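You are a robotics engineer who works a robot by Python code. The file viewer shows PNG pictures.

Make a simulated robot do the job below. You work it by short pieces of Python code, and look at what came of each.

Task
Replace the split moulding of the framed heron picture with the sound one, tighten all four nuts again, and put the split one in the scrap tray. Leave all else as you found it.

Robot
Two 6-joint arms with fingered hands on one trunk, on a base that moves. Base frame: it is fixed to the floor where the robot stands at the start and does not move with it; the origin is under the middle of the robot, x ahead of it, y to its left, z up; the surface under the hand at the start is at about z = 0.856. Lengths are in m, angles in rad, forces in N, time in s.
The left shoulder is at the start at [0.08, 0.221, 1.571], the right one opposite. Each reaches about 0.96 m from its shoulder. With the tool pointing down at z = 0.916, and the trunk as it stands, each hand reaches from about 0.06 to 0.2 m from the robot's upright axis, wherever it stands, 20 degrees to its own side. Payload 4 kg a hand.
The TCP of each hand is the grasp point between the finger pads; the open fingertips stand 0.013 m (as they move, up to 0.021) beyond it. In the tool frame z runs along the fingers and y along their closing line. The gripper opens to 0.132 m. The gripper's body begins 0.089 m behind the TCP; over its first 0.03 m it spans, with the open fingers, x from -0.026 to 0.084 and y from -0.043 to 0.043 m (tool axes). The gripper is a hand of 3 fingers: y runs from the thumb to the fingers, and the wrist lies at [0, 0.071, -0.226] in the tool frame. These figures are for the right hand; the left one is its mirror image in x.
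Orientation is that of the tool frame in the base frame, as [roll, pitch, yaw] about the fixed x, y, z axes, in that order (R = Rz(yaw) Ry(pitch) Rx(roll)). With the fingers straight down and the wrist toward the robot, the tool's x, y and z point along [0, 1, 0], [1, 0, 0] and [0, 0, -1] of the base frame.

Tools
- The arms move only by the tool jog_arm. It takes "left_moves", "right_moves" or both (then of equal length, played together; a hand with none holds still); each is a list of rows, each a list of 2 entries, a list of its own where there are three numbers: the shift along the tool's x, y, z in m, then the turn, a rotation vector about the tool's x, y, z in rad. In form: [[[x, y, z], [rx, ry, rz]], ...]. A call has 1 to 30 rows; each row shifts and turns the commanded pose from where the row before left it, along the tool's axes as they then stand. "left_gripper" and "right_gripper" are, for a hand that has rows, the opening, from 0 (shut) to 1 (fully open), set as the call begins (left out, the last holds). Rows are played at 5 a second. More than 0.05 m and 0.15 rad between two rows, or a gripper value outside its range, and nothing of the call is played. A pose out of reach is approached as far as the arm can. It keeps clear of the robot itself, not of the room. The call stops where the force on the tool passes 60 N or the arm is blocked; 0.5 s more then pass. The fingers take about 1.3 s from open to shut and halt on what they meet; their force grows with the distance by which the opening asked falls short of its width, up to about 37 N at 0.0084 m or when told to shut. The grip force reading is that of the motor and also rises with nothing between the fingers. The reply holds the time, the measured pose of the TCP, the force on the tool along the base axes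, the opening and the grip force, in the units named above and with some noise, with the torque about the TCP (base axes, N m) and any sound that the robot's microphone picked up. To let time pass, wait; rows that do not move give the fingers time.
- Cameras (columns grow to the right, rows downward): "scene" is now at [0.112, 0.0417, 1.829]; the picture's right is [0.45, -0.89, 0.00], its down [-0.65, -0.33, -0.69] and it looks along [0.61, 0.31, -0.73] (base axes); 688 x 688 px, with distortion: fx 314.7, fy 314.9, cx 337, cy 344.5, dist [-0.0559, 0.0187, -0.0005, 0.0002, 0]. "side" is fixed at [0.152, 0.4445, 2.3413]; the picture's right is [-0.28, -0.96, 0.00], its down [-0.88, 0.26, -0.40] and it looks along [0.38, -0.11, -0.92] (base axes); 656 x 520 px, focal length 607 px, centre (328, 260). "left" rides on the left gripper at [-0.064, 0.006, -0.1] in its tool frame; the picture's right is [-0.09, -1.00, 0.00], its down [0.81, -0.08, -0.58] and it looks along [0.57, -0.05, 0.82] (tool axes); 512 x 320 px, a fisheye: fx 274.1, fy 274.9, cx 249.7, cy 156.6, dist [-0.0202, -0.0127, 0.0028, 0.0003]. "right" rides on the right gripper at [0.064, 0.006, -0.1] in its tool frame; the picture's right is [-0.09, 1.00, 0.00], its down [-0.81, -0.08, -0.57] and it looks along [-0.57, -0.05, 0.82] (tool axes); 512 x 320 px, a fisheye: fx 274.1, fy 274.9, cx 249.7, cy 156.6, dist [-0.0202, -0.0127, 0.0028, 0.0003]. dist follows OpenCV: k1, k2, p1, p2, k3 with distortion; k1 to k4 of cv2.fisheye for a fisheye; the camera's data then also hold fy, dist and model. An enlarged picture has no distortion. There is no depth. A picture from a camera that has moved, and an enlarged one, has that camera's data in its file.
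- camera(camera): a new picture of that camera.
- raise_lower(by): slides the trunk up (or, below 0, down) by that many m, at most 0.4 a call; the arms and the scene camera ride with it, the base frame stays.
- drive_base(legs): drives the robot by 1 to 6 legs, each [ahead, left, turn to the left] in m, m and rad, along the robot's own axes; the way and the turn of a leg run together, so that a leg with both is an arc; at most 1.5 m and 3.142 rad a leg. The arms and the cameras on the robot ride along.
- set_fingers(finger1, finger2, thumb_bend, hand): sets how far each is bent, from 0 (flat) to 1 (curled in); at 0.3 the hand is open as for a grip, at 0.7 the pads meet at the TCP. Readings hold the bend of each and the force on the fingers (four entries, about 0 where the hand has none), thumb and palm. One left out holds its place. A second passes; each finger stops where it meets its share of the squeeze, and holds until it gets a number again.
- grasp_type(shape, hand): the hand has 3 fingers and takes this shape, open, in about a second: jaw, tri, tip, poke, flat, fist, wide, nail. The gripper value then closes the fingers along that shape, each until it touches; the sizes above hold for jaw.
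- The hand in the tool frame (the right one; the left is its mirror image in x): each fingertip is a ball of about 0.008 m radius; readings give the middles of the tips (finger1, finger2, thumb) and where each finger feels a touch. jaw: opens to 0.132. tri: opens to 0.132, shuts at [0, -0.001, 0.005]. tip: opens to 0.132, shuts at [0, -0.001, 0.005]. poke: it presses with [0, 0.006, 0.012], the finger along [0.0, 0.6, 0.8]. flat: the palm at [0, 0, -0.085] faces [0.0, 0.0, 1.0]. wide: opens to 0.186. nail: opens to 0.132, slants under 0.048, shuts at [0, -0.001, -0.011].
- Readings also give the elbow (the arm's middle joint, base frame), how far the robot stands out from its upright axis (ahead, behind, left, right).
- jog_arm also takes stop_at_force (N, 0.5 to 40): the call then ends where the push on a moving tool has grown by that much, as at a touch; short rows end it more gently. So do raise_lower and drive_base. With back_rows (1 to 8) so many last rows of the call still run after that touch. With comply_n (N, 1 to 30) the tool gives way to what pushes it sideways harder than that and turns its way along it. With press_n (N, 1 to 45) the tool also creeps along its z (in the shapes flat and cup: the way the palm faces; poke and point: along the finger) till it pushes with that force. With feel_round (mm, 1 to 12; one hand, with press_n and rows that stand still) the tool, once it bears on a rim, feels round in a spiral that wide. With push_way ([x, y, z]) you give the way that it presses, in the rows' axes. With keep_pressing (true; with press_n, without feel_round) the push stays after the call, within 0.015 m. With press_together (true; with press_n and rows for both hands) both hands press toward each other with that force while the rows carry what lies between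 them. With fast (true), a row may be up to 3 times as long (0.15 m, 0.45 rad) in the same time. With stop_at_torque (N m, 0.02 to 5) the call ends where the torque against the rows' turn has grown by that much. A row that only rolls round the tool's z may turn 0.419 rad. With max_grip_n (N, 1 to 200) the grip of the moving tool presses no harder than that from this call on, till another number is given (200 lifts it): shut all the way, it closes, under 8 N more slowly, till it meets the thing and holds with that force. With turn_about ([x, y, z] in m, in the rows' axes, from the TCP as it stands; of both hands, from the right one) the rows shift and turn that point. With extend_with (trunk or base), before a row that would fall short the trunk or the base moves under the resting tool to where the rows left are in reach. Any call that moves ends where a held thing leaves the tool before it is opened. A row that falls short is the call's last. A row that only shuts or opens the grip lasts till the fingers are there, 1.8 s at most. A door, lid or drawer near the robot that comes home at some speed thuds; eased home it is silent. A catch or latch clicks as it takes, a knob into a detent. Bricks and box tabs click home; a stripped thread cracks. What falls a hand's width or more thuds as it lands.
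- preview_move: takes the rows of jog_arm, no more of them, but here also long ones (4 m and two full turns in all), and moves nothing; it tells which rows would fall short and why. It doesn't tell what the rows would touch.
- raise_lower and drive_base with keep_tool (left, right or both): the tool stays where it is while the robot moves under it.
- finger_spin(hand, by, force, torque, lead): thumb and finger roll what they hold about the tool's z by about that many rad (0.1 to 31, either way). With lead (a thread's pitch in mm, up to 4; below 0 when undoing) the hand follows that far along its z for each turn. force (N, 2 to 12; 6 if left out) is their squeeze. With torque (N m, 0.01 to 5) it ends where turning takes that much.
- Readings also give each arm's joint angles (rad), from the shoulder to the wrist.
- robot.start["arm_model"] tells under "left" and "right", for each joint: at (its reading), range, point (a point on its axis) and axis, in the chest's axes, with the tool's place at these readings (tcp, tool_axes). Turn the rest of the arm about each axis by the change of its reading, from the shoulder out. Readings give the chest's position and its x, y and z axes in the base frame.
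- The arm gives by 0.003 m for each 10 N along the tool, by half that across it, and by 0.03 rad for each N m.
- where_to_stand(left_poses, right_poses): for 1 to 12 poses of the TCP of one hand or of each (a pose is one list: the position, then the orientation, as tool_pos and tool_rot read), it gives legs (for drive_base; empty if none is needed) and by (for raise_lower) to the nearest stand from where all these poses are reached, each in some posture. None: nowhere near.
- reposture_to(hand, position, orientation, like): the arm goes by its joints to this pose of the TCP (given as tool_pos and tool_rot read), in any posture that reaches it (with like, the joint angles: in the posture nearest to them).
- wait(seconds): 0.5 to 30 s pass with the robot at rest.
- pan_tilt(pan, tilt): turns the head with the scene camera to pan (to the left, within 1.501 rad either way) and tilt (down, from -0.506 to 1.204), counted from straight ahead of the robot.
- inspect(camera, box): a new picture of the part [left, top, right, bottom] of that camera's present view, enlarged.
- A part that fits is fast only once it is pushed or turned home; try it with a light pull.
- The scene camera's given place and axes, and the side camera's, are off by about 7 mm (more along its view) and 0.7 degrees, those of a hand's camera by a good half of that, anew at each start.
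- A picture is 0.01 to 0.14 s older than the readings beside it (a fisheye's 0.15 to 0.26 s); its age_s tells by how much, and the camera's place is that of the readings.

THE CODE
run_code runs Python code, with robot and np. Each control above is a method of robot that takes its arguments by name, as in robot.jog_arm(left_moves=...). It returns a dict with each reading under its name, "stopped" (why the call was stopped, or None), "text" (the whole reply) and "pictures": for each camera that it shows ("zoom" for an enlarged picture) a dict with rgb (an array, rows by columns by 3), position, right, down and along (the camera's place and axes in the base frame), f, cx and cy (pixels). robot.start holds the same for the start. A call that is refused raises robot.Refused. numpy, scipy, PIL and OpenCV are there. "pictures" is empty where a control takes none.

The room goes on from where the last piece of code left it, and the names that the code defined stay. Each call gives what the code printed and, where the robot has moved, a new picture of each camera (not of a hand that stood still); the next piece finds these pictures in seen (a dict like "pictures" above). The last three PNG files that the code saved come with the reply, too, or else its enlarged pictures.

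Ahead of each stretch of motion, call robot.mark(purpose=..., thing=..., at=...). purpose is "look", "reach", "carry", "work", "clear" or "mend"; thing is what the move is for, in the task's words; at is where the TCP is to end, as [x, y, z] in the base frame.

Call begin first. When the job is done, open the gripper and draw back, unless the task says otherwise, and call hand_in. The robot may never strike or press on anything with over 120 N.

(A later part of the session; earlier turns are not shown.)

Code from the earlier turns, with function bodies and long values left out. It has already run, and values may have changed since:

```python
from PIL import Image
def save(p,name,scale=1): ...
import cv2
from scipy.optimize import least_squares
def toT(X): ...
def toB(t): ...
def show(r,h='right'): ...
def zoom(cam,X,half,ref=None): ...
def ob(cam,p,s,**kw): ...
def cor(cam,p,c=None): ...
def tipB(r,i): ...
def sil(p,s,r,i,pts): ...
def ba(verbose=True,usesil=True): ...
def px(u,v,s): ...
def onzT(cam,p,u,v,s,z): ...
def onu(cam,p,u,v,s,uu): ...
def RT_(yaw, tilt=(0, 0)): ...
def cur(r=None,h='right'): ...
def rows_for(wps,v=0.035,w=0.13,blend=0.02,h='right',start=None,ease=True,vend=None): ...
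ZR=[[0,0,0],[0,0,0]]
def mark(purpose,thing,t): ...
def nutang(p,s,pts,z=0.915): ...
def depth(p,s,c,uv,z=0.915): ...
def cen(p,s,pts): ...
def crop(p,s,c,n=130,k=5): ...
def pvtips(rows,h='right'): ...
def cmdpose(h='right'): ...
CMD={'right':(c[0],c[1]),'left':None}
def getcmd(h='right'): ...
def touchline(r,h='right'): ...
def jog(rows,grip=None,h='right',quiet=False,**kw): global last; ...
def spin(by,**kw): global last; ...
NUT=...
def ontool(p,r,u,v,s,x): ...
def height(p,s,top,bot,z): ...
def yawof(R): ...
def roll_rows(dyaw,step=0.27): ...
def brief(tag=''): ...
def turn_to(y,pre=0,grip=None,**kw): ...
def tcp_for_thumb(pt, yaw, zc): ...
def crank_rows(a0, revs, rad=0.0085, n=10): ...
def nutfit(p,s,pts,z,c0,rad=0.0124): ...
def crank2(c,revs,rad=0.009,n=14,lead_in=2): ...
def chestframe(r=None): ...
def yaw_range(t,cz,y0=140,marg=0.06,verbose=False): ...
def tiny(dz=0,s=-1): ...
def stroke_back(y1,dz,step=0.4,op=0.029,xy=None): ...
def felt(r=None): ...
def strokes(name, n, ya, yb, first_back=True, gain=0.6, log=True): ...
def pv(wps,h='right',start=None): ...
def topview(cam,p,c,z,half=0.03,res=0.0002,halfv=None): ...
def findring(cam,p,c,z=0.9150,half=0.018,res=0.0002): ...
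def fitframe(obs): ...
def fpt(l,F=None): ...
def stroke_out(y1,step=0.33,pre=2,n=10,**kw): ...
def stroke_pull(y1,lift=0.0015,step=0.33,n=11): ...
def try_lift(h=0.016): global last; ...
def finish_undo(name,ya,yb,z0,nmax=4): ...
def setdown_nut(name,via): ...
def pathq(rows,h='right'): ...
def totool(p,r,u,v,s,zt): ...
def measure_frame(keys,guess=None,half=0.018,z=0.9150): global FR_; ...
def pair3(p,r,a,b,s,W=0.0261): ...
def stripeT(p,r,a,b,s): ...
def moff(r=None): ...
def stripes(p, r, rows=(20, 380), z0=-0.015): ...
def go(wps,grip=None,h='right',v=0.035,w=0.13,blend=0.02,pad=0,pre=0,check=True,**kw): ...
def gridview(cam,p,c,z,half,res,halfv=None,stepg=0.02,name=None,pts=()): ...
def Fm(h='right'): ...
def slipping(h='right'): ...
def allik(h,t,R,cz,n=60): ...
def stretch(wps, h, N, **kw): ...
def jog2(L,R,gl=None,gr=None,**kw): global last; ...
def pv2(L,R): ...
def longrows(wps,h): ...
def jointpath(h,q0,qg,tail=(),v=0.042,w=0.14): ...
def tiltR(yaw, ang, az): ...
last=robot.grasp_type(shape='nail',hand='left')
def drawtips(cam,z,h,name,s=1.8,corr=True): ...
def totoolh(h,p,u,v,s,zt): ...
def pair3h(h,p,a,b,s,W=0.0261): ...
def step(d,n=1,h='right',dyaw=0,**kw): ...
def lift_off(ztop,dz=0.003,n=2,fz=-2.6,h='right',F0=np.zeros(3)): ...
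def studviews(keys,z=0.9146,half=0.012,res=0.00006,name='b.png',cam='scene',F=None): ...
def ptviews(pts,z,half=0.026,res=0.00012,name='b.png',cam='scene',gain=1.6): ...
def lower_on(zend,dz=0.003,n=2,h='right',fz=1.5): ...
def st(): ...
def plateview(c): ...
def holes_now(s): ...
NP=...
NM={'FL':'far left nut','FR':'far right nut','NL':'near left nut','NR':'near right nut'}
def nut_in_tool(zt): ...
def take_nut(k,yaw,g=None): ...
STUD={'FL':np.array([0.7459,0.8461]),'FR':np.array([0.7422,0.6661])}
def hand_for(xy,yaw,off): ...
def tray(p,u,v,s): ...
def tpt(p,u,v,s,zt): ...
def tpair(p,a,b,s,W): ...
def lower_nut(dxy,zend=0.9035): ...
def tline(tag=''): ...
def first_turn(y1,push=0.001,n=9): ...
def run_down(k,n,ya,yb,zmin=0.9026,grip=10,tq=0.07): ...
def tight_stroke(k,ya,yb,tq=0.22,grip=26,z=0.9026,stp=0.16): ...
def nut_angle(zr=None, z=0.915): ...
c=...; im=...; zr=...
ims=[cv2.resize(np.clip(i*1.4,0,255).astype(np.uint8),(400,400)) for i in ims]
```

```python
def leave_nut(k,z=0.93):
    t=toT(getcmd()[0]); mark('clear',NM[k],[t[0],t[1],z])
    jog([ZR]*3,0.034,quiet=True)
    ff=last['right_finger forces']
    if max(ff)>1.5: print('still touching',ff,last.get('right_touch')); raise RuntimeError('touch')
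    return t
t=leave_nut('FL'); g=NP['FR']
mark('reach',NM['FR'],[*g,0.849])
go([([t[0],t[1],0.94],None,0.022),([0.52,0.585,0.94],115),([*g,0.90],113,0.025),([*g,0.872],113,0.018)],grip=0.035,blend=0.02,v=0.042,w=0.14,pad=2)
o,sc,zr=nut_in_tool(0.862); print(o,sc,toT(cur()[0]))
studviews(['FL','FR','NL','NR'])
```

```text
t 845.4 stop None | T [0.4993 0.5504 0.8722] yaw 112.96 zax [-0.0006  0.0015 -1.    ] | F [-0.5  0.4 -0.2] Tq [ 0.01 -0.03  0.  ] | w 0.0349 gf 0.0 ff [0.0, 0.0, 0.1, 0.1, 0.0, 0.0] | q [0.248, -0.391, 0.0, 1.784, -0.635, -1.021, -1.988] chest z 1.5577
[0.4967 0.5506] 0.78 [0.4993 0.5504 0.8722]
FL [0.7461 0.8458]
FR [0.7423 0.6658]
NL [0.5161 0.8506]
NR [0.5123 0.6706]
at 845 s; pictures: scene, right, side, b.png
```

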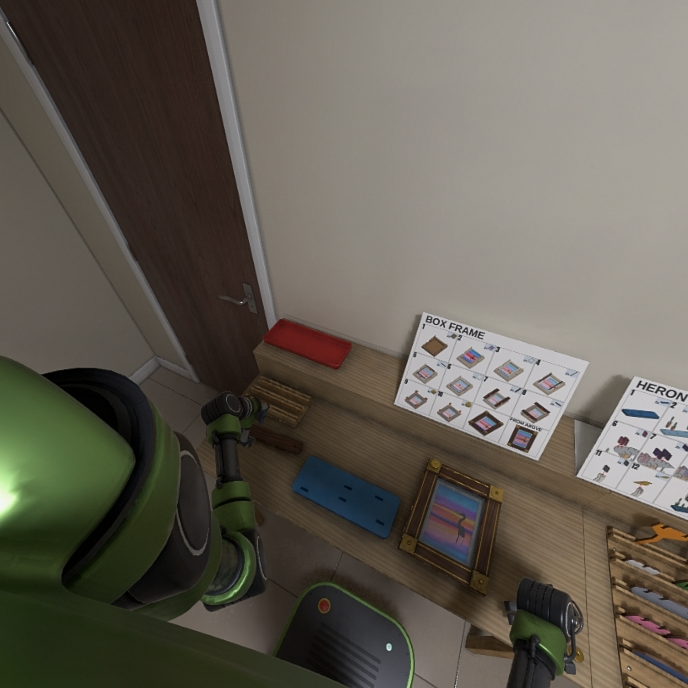

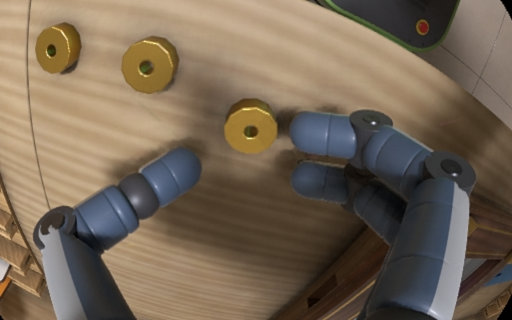

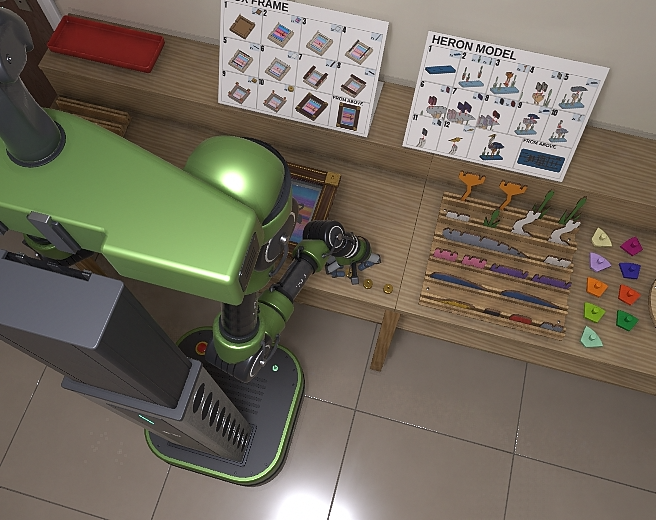

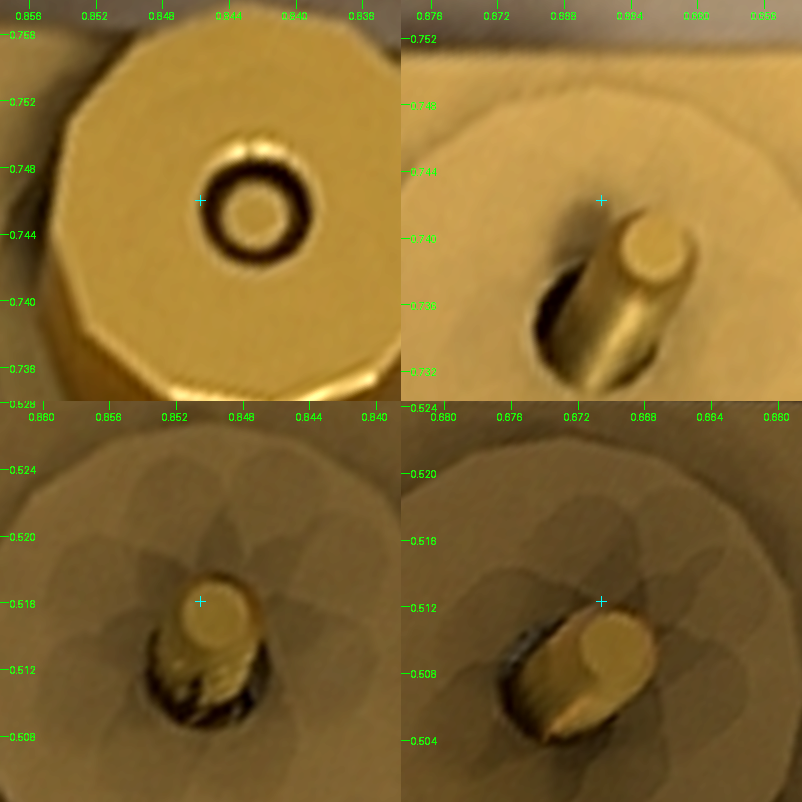

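```python
FR_,e=fitframe({'FL':np.array([0.7452,0.8424]),'FR':np.array([0.7396,0.6625]),'NL':np.array([0.5152,0.8497]),'NR':np.array([0.5096,0.6698])}); print(FR_,e)
print(yaw_range([0.74,0.6625,0.9025],1.5575,100),yaw_range([0.74,0.6625,0.945],1.5575,100))
take_nut('FR',113,np.array([0.4975,0.551]))
STUD['FR']=np.array([0.7396,0.6625])+[0.0012,-0.0005]
c=hand_for(STUD['FR'],168,(0,-0.0008)); print(c)
mark('carry',NM['FR'],[*c,0.904])
t=toT(getcmd()[0])
go([([t[0],t[1],0.90],None,0.022),([0.53,0.565,0.945],118),([c[0]-0.01,c[1]-0.005,0.95],166),([*c,0.944],168,0.01)],blend=0.025,v=0.04,w=0.14,pad=2)
P,Q=cur(); zr=zoom('right',P+Q@np.array([0,0,0.005]),60); save(zr,'a.png',2)
```

```text
[ 0.6274  0.7561 -0.0315] 9.128271843628077e-05
[15, 170] [55, 170]
t 846.6 stop None | T [0.4981 0.5492 0.8483] yaw 112.96 zax [-0.0006  0.0015 -1.    ] | F [ 0.3 -0.2  0.1] Tq [-0.03  0.02 -0.01] | w 0.0349 gf 0.0 ff [0.0, 0.0, 0.1, 0.0, 0.1, 0.0] | q [0.257, -0.377, 0.0, 1.702, -0.661, -0.962, -1.946] chest z 1.5577
t 849.1 stop None | T [0.4982 0.5494 0.8485] yaw 112.96 zax [-0.001   0.0024 -1.    ] | F [-1.2 -1.   3. ] Tq [ 0.04  0.   -0.01] | w 0.016 gf 6.6 ff [3.1, 3.8, 0.1, 0.0, 6.7, 0.0] | q [0.255, -0.375, 0.0, 1.702, -0.66, -0.963, -1.946] chest z 1.5578
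   tips [[0.0122, 0.0159, -0.0111], [-0.0122, 0.0171, -0.0111], [0.0002, -0.0156, -0.0122]] touch [[0.0077, 0.0102, -0.0076], [-0.0072, 0.0129, -0.0074], [-0.0004, -0.0099, -0.0116]]
felt (array([0.4981, 0.5498]), array([-0.0001,  0.0005]))
[0.74   0.6622]
t 851.9 stop None | T [0.7427 0.662  0.9412] yaw 167.80 zax [ 0.0006 -0.0001 -1.    ] | F [0.3 0.2 0.7] Tq [-0.02  0.03  0.  ] | w 0.0161 gf 8.0 ff [2.9, 5.3, 0.1, 0.0, 6.9, 0.0] | q [-0.019, 0.089, 0.0, 1.536, -0.176, -0.944, -2.864] chest z 1.5569
   tips [[0.0122, 0.0159, -0.0111], [-0.0122, 0.0171, -0.0111], [0.0001, -0.0175, -0.0119]] touch [[0.0065, 0.0105, -0.006], [-0.0067, 0.0126, -0.0073], [-0.0005, -0.0101, -0.0126]]
at 852 s; pictures: scene, right, side, a.png
```

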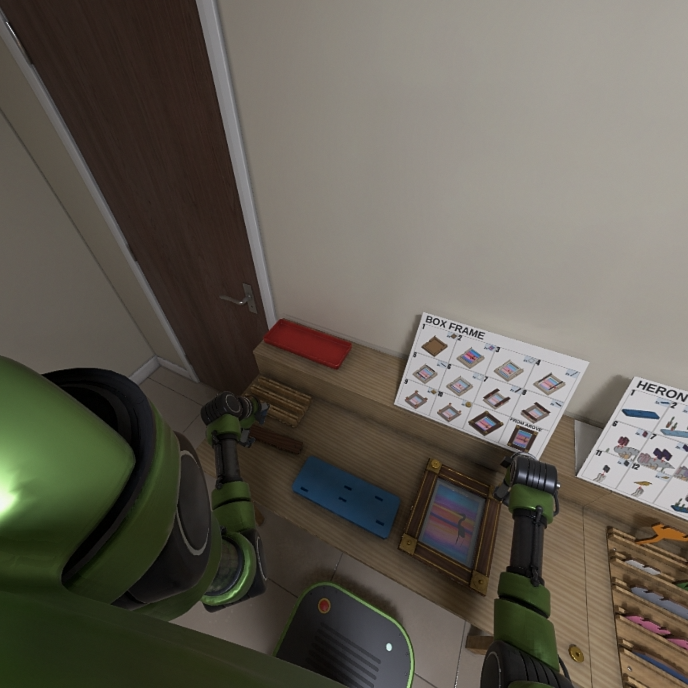

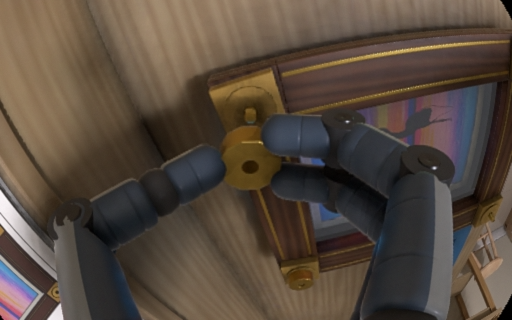

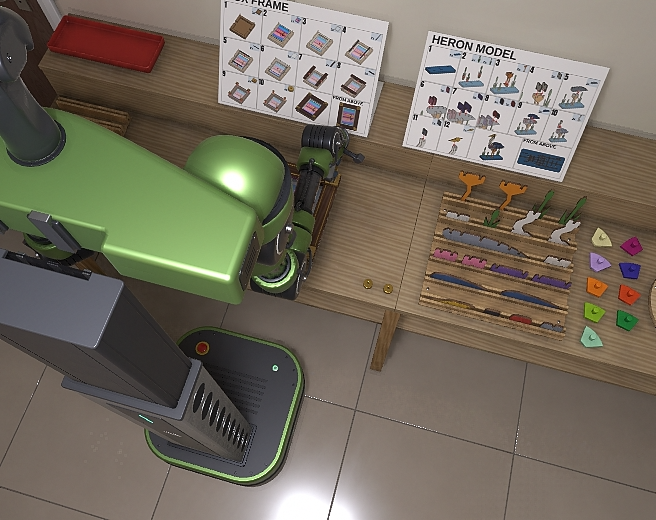

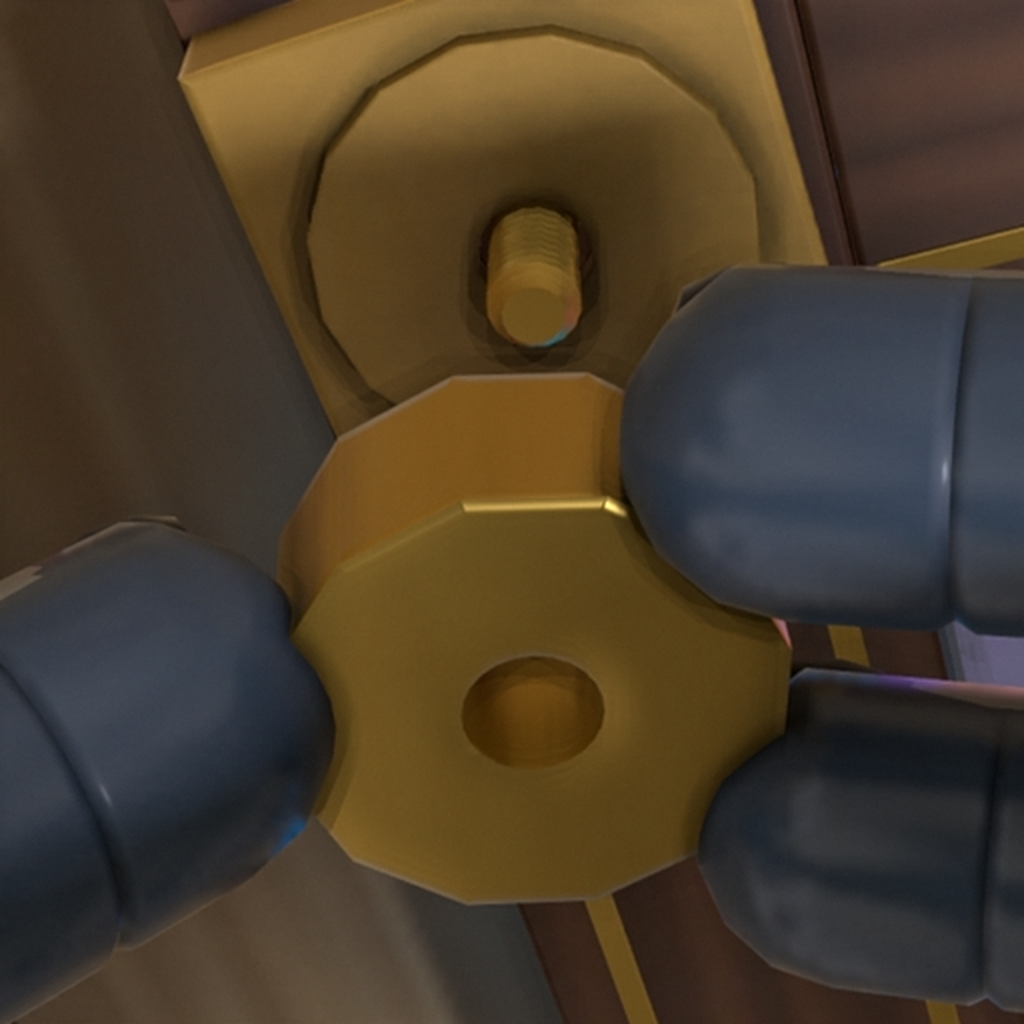

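```python
b=tpair(zr,(310,235),(757,225),2,0.030); print('boss',b)
zs=0.5*(b[2]+0.0021-0.0106)+0.5*(toT(P)[2]-0.9146); print(zs)
n_=tpt(zr,533,712,2,-0.0145); s_=tpt(zr,534,316,2,zs); print('nut',n_,'stud',s_)
print('front bottom',tpt(zr,522,375,2,-0.0025),'front top',tpt(zr,535,500,2,-0.0145))
d=(s_-n_)[:2]; print(d)
zr=lower_nut(d+[0,0.0003]); save(zr,'a.png',1.6)
```

```text
boss [-0.0005  0.001   0.0393]
0.028680068750377128
nut [-0.0006  0.001  -0.0145] stud [-0.0015  0.0009  0.0287]
front bottom [ 0.011   0.0015 -0.0025] front top [ 0.0111  0.0021 -0.0145]
[-0.0009 -0.    ]
t 854.3 stop None | T [0.7416 0.6627 0.9163] yaw 167.74 zax [ 0.0016 -0.0003 -1.    ] | F [-0.9 -0.5 -1. ] Tq [ 0.01 -0.01  0.01] | w 0.0159 gf 8.2 ff [2.8, 5.8, 0.1, 0.1, 7.1, 0.0] | q [-0.024, 0.094, 0.0, 1.457, -0.192, -0.873, -2.838] chest z 1.5569
   tips [[0.0122, 0.0159, -0.0111], [-0.0122, 0.0171, -0.0111], [0.0001, -0.0175, -0.0119]] touch [[0.0067, 0.01, -0.0067], [-0.0073, 0.0125, -0.0058], [0.0008, -0.0106, -0.0123]]
t 855.9 stop stopped in row 6 (right hand): the force on the tool changed by as much as was asked; the commanded pose now lies on the row's line, as far along as the tool got | T [0.7404 0.6635 0.9114] yaw 167.74 zax [ 0.0016 -0.0003 -1.    ] | F [-1.3 -1.1  0.5] Tq [ 0.01 -0.   -0.03] | w 0.0143 gf 8.1 ff [2.3, 4.2, 0.1, 0.0, 4.7, 0.0] | q [-0.023, 0.093, 0.0, 1.442, -0.195, -0.857, -2.834] chest z 1.5569
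   tips [[0.0125, 0.0138, -0.0106], [-0.0121, 0.0163, -0.0118], [0.0, -0.0164, -0.0123]] touch [[0.0069, 0.0093, -0.0047], [-0.007, 0.0114, -0.0048], [0.001, -0.0101, -0.0124]]
   >> ["stopped in row 6 (right hand): the force on the tool changed by as much as was asked; the commanded pose now lies on the row's line, as far along as the tool got"]
[0.7402 0.6632 0.9103] (array([0.7412, 0.6643]), array([-0.001 , -0.0007]))
at 856 s; pictures: scene, right, side, a.png
```

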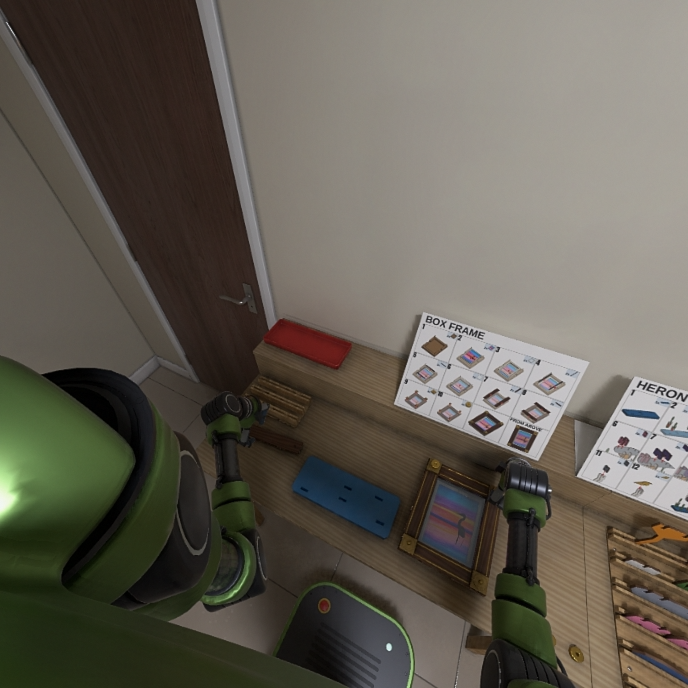

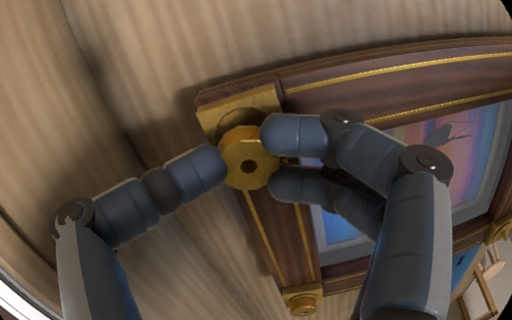

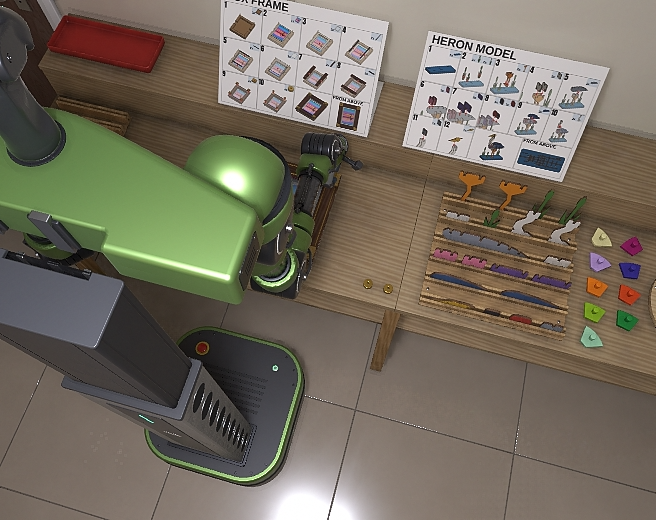

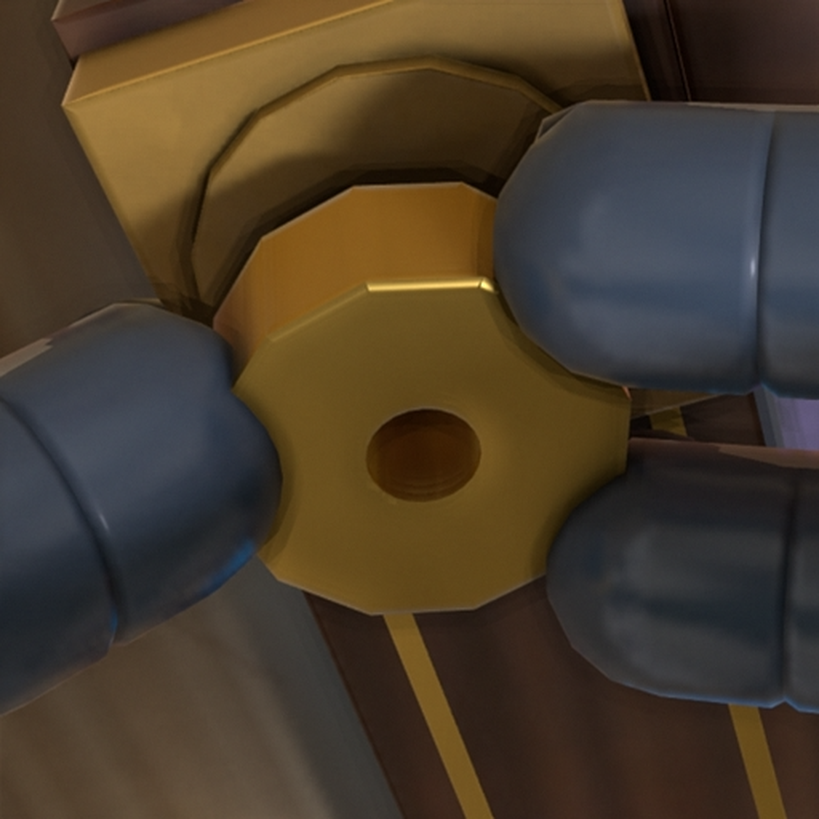

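```python
def circ(p,pts,s,zt,r):
    W=np.array([tpt(p,*a,s,zt)[:2] for a in pts]); so=least_squares(lambda c: np.linalg.norm(W-c,axis=1)-r,[0,0]); return so.x,np.abs(so.fun).max()
for zt in (0.006,0.007,0.008): print(zt,circ(zr,[(423,66),(337,76),(256,116),(208,175),(194,250),(505,80),(556,114)],1.6,zt,0.015))
print('nut bottom',circ(zr,[(357,185),(462,183),(262,237),(215,325)],1.6,-0.0025,0.0124))
print('nut top',circ(zr,[(368,283),(487,280),(270,337),(236,390),(272,580),(370,614),(474,608),(628,470)],1.6,-0.0145,0.0124),tpt(zr,423,454,1.6,-0.0145))
print(Fm(),cur()[1].T@toB(Fm()))
```

```text
0.006 (array([ 0.0005, -0.0003]), np.float64(0.00020602334147614906))
0.007 (array([ 0.0001, -0.0005]), np.float64(0.000181773458458016))
0.008 (array([-0.0004, -0.0006]), np.float64(0.00020180423762078924))
nut bottom (array([-0.0005, -0.0005]), np.float64(0.00014199707111924378))
nut top (array([-0.0006,  0.0003]), np.float64(0.0007861488087751427)) [-0.0002  0.0005 -0.0145]
[-1.3487 -1.0541  0.5   ] [ 1.3164  1.0934 -0.5017]
at 856 s; pictures: none, as the robot has not moved
```

```python
def nut_down(zend=0.9045):
    while toT(getcmd()[0])[2]>zend+0.0002:
        F=Fm(); d=np.clip(F[:2]/3000*(np.abs(F[:2])>0.6),-0.0007,0.0007)
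        step([d[0],d[1],-min(0.002,toT(getcmd()[0])[2]-zend)],1)
        if Fm()[2]>2.0: break
    return zoom('right',cur()[0]+cur()[1]@np.array([0,0,-0.008]),60)
zr=nut_down(); save(zr,'a.png',1.6); print(toT(getcmd()[0]))
```

```text
T [0.7401 0.6635 0.9109] Fm [-0.9 -0.2  1.9] Tq [-0.01  0.01 -0.03] w 0.0143 ff [3.1, 4.3, 5.0] touch yz [[0.0087, -0.0051], [0.0109, -0.0056], [-0.0099, -0.0118]] 
T [0.7409 0.6617 0.9059] Fm [-0.9 -0.3 -0.4] Tq [-0.04  0.   -0.03] w 0.0142 ff [3.4, 5.2, 4.7] touch yz [[0.0098, -0.0046], [0.0105, -0.0048], [-0.0097, -0.0129]] 
T [0.7408 0.6613 0.9066] Fm [-0.9 -0.   1. ] Tq [0.02 0.02 0.02] w 0.0147 ff [4.0, 5.3, 5.3] touch yz [[0.0086, -0.0051], [0.0108, -0.0066], [-0.0119, -0.0125]] 
[0.7391 0.6629 0.9045]
at 858 s; pictures: scene, right, side, a.png
```

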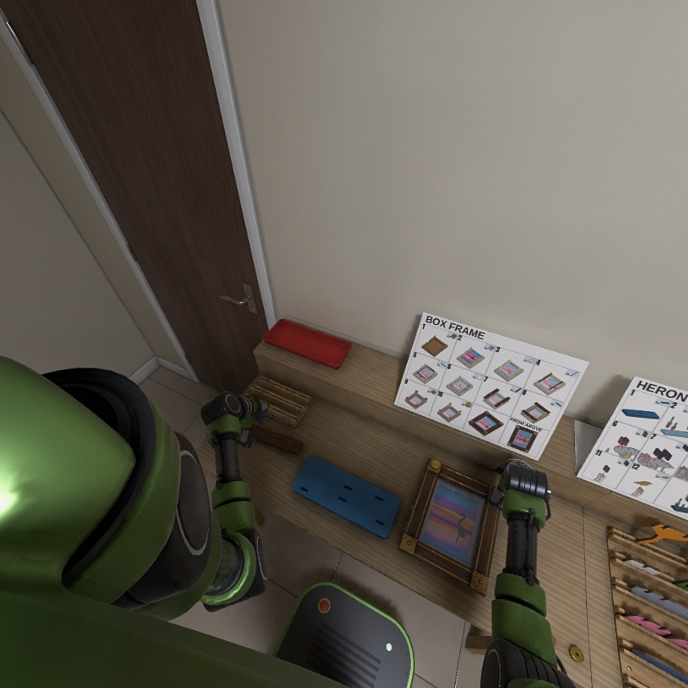

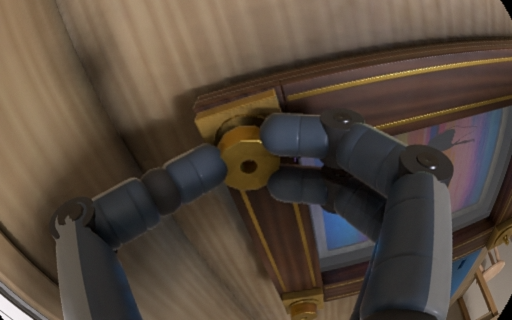

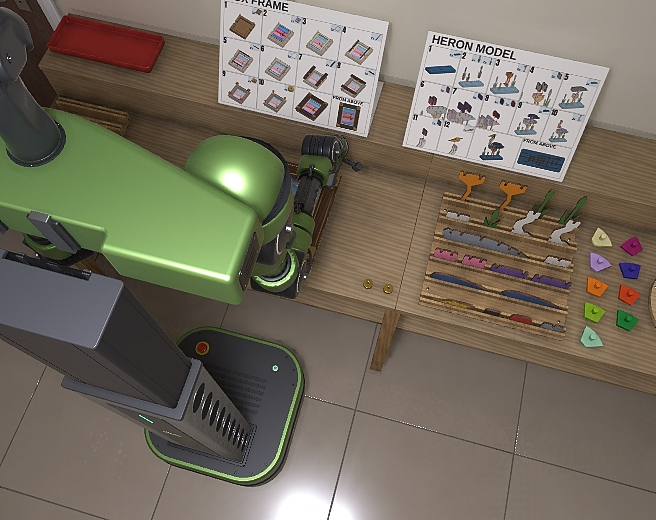

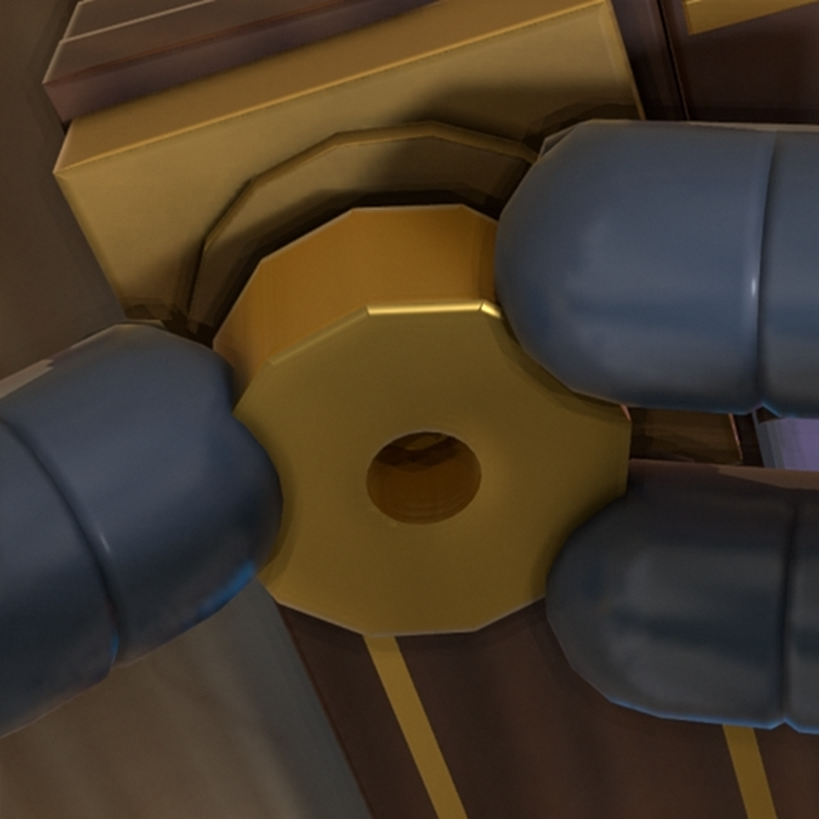

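```python
NUT['FR']=np.array([0.7396,0.6625])
mark('work',NM['FR'],[*NUT['FR'],0.9025])
print(pathq(roll_rows(25-168,0.3))[:,6:].round(3).T)
first_turn(27,push=0.0012)
zr=zoom('right',cur()[0]+cur()[1]@np.array([0,0,-0.008]),60); save(zr,'a.png',1.2)
stroke_back(168,0.9042-toT(getcmd()[0])[2],xy=NUT['FR'])
zr=zoom('right',cur()[0]+cur()[1]@np.array([0,0,-0.008]),60); save(zr,'b.png',1.2)
```

```text
[[0.    0.    0.    0.    0.    0.    0.    0.    0.    0.   ]
 [0.379 0.74  0.847 0.679 0.517 0.37  0.246 0.149 0.084 0.062]]
 t861 z0.9045 yaw27 F0.3,3.6,1.9 Tz0.02 w0.0156 c0.7381,0.6627
at 864 s; pictures: scene, right, side, a.png, b.png
```

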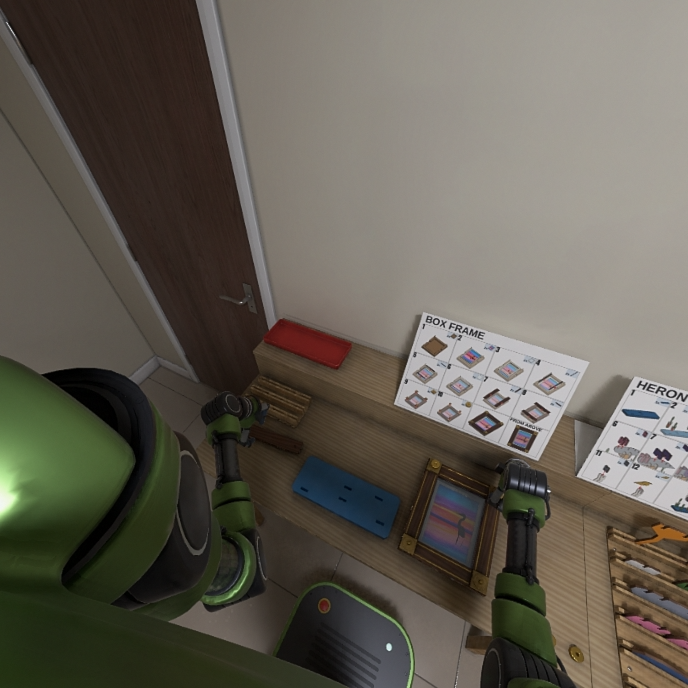

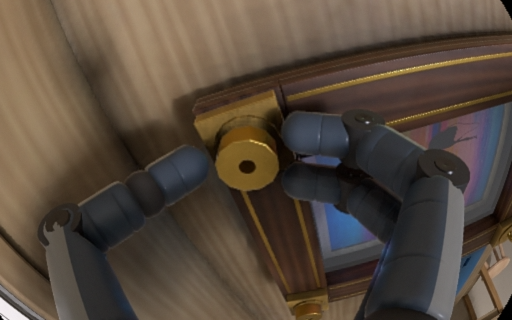

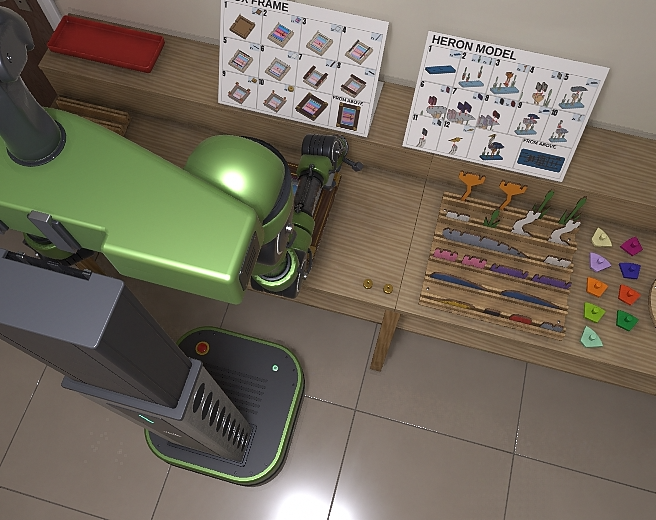

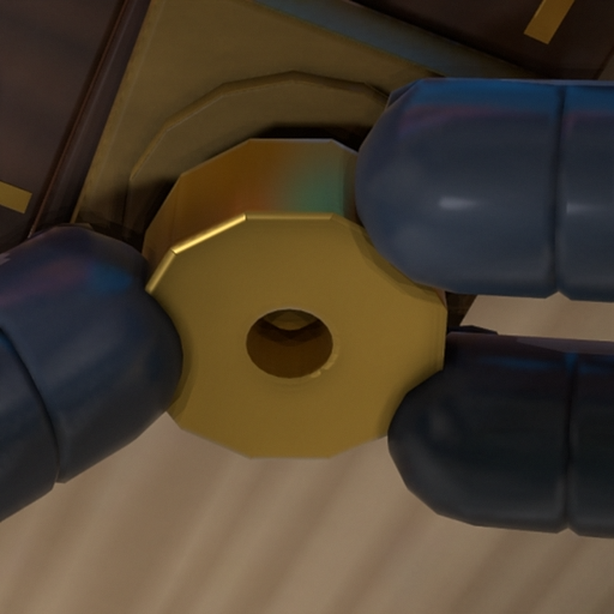

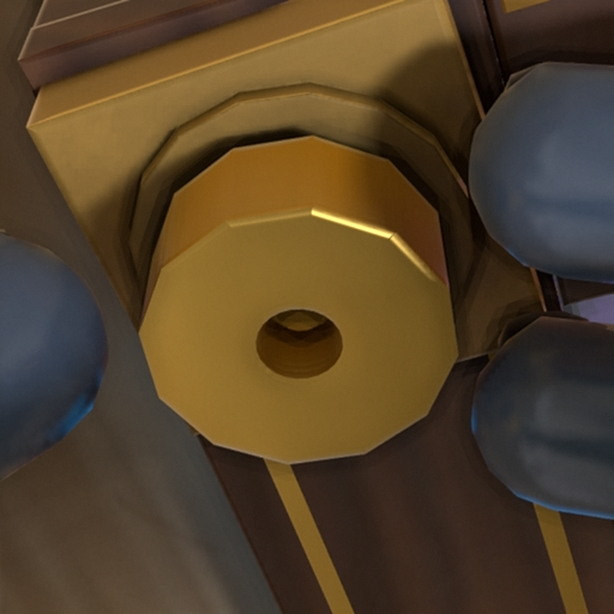

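```python
NUT['FR']=np.array([0.7395,0.6628])
stroke_out(27); tline()
done=run_down('FR',4,168,27,tq=0.08)
zr=zoom('right',cur()[0]+cur()[1]@np.array([0,0,-0.008]),60); save(zr,'a.png',1.2)
```

```text
t866 z0.9046 yaw27 F-0.5,3.3,0.5 Tz0.04 w0.0168 c0.7374,0.6623 
 t872 z0.9040 yaw27 F1.1,3.1,0.1 Tz0.00 w0.0145 c0.7380,0.6626 
 t877 z0.9027 yaw27 F1.7,2.7,-0.9 Tz0.04 w0.0164 c0.7357,0.6611 
 t882 z0.9018 yaw27 F-2.8,-0.9,-0.3 Tz0.04 w0.0159 c0.7378,0.6624 
 t887 z0.9025 yaw27 F-1.0,-3.0,-2.2 Tz0.07 w0.0167 c0.7365,0.6631
at 887 s; pictures: scene, right, side, a.png
```

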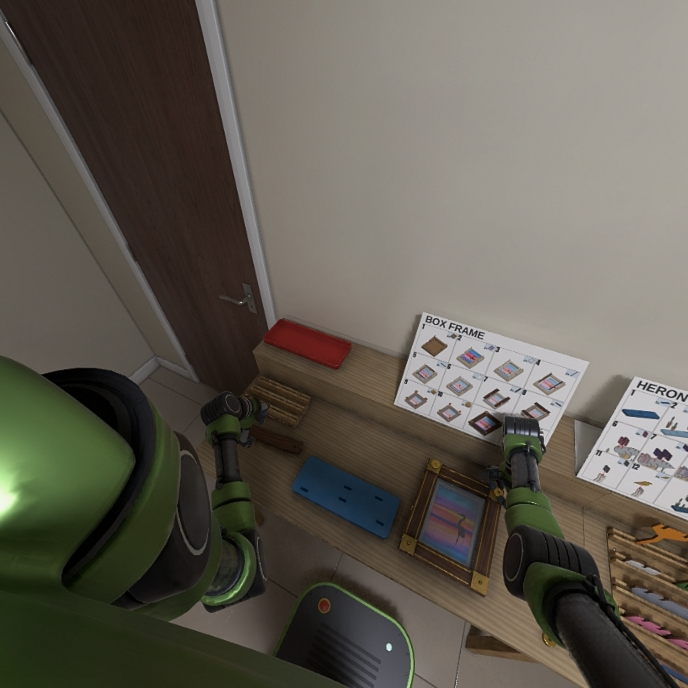

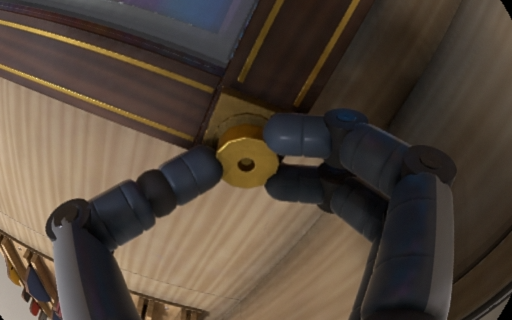

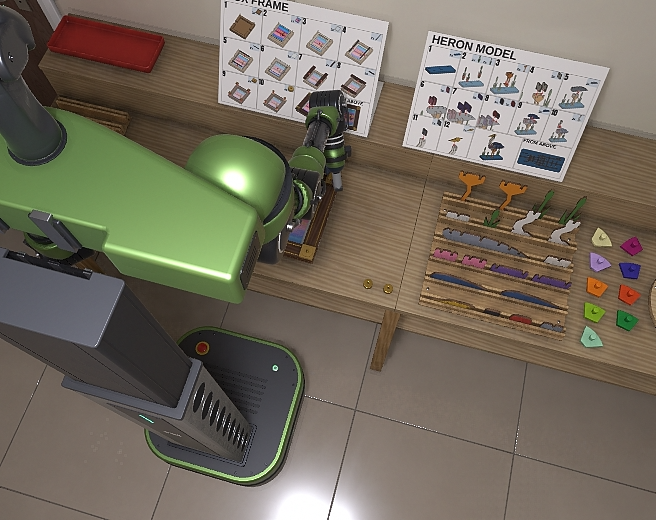

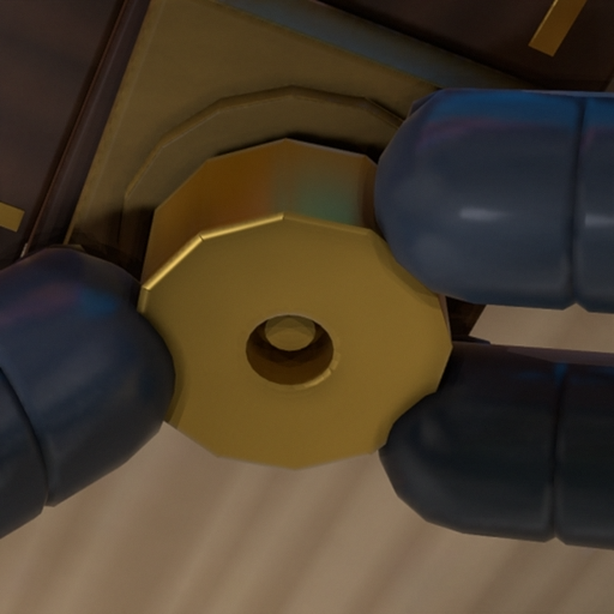

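```python
NUT['FR']=np.array([0.7388,0.6624])
done=run_down('FR',5,168,27,tq=0.1)
zr=zoom('right',cur()[0]+cur()[1]@np.array([0,0,-0.008]),60); save(zr,'a.png',1.2)
```

```text
t892 z0.9029 yaw27 F-0.1,3.7,0.4 Tz0.03 w0.0163 c0.7372,0.6621 
 t898 z0.9015 yaw27 F0.3,1.7,-0.4 Tz0.02 w0.0165 c0.7374,0.6607 
 t904 z0.9037 yaw27 F1.8,-4.1,1.0 Tz-0.01 w0.0166 c0.7367,0.6618 
 t909 z0.9020 yaw27 F0.2,-4.1,-0.2 Tz0.03 w0.0160 c0.7366,0.6613 
 t915 z0.9027 yaw27 F1.2,-3.4,0.3 Tz0.07 w0.0170 c0.7377,0.6612
at 915 s; pictures: scene, side, a.png
```

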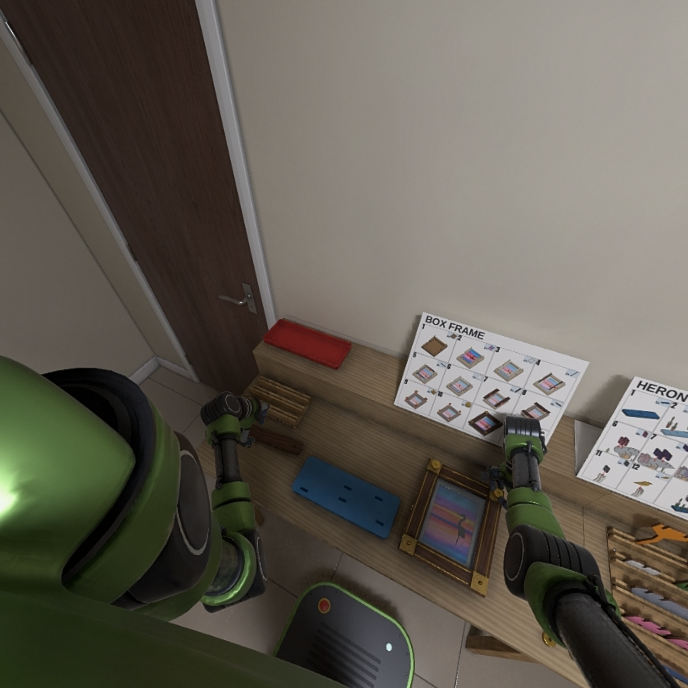

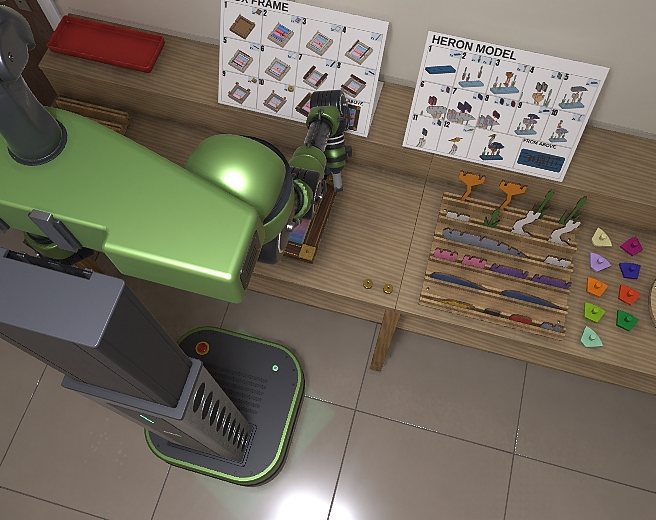

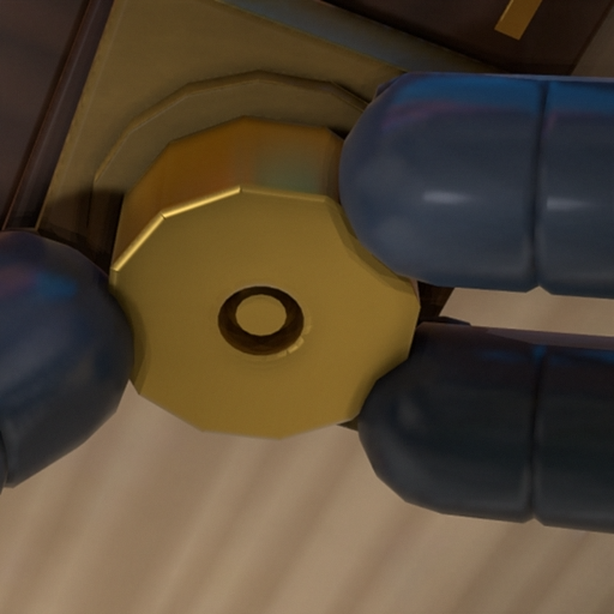

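```python
NUT['FR']=np.array([0.7384,0.6618])
ok=tight_stroke('FR',168,27,tq=0.26,z=0.9023,stp=0.15)
zr=zoom('right',cur()[0]+cur()[1]@np.array([0,0,-0.008]),70); save(zr,'a.png',1.2)
```

```text
grip t920 z0.9037 yaw168 F-1.2,0.7,1.0 Tz0.07 w0.0173 c0.7408,0.6602 
t 924.1 stop stopped in row 14 (right hand): the torque grew by the amount asked; the commanded pose is now the measured one | T [0.7414 0.6621 0.9056] yaw 67.40 zax [ 0.0006 -0.0193 -0.9998] | F [1.2 5.2 0.1] Tq [-0.15  0.11 -0.1 ] | w 0.014 gf 26.0 ff [10.3, 10.9, 0.0, 0.0, 20.6, 0.0] | q [-0.124, 0.403, 0.0, 0.998, -0.623, -1.756, -1.061] chest z 1.5571
   tips [[0.0115, 0.0128, -0.0109], [-0.0117, 0.012, -0.0116], [-0.0002, -0.0171, -0.0125]] touch [[0.0067, 0.0078, -0.0037], [-0.0074, 0.0063, -0.0041], [0.0012, -0.0146, -0.0045]]
   >> ['stopped in row 14 (right hand): the torque grew by the amount asked; the commanded pose is now the measured one']
turn t924 z0.9056 yaw67 F1.2,5.2,0.1 Tz-0.10 w0.0140 c0.7392,0.6607 stopped in row 14 (right hand): the torque grew by the amount asked; the commanded pose is now the measured one
   ff [10.3, 10.9, 0.0, 0.0, 20.6, 0.0] 26.0
at 924 s; pictures: scene, right, side, a.png
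```

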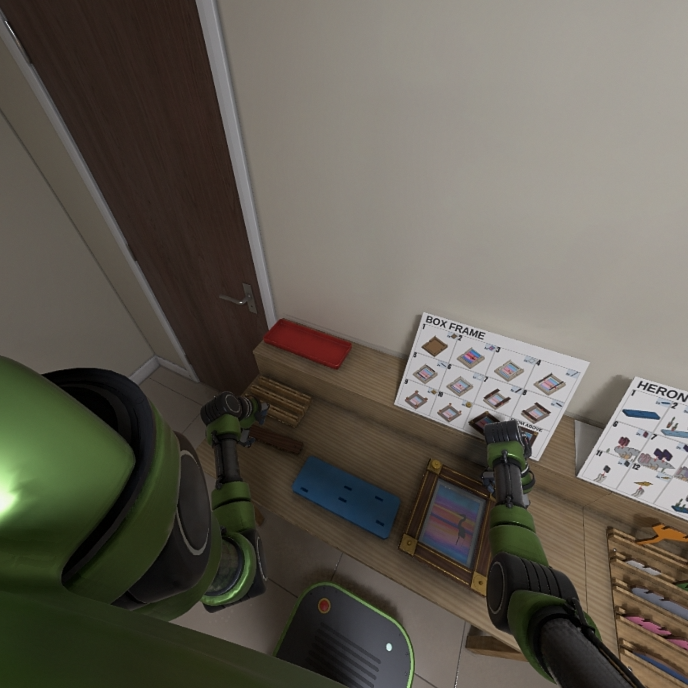

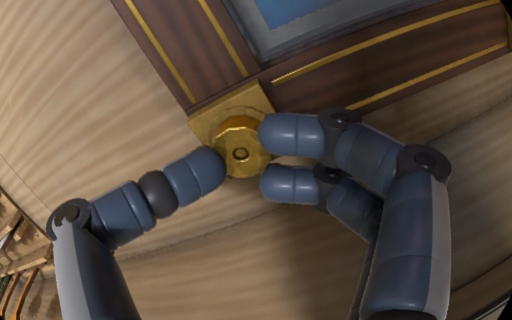

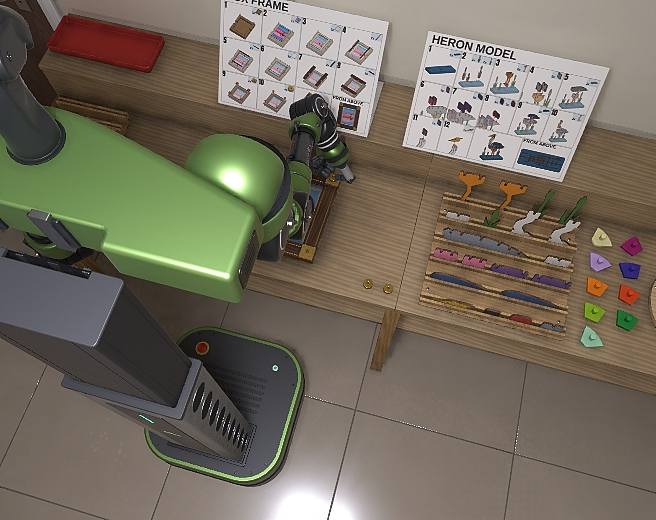

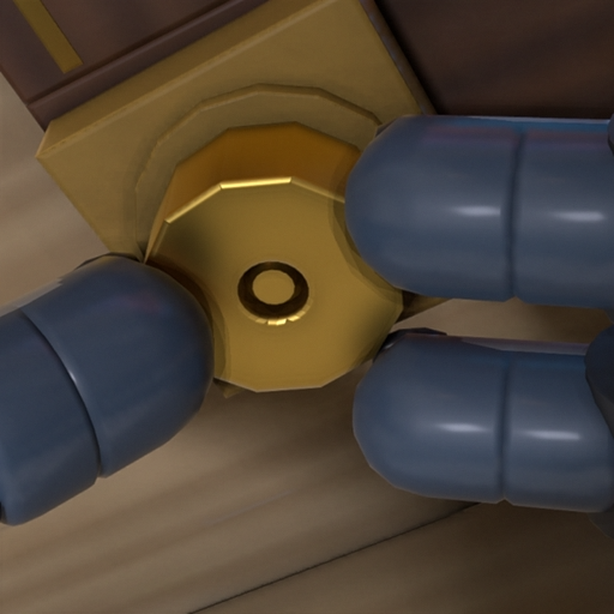

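```python
for nm,xy in (('NR pulled',(0.509,0.669)),('NL pulled',(0.515,0.849)),('NR home',(0.5622,0.6637)),('NL home',(0.562,0.8438))):
    print(nm,[(cz,yaw_range([*xy,0.9025],cz,140)) for cz in (1.557,1.585)])
print(last['trunk travel left (down, up)'])
```

```text
NR pulled [(1.557, [65, 170]), (1.585, [55, 170])]
NL pulled [(1.557, [100, 205]), (1.585, [90, 205])]
NR home [(1.557, [65, 170]), (1.585, [55, 170])]
NL home [(1.557, [90, 200]), (1.585, [80, 200])]
[-0.81, 0.03]
at 924 s; pictures: none, as the robot has not moved
```

```python
t=leave_nut('FR')
last=robot.raise_lower(by=0.026); CMD['right']=None; CMD['left']=None; show(last,'right'); print(last['trunk travel left (down, up)'])
t=toT(getcmd()[0]); print(t,yawof(getcmd()[1]))
g=NP['NL']; mark('reach',NM['NL'],[*g,0.849])
go([([t[0]-0.02,t[1]-0.02,0.945],75),([0.50,0.515,0.93],103),([*g,0.895],105,0.025),([*g,0.872],105,0.018)],grip=0.035,blend=0.02,v=0.042,w=0.14,pad=2)
o,sc,zr=nut_in_tool(0.862); print(o,sc,toT(cur()[0]))
studviews(['FL','FR','NL','NR'])
```

```text
t 927.0 stop None | T [0.7397 0.6622 0.9326] yaw 67.40 zax [ 0.0006 -0.0193 -0.9998] | F [-0.1  1.3 -0.7] Tq [ 0.    0.   -0.03] | w 0.0341 gf 0.1 ff [0.0, 0.0, 0.0, 0.1, 0.0, 0.0] | q [-0.124, 0.407, 0.0, 0.993, -0.623, -1.754, -1.058] chest z 1.5835
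[-0.836, 0.004]
[0.7408 0.6623 0.9328] 67.3858028950162
t 929.7 stop None | T [0.4805 0.4982 0.8718] yaw 104.94 zax [ 0.0007  0.005  -1.    ] | F [ 0.3  1.1 -0.9] Tq [-0.01  0.    0.02] | w 0.0346 gf 0.0 ff [0.0, 0.0, 0.1, 0.0, 0.0, 0.1] | q [0.473, -0.349, 0.0, 1.677, -0.632, -0.92, -2.025] chest z 1.5828
[0.4781 0.498 ] 0.77 [0.4805 0.4982 0.8718]
FL [0.7452 0.8424]
FR [0.7395 0.6625]
NL [0.5153 0.8497]
NR [0.5096 0.6698]
at 930 s; pictures: scene, right, left, side, b.png
```

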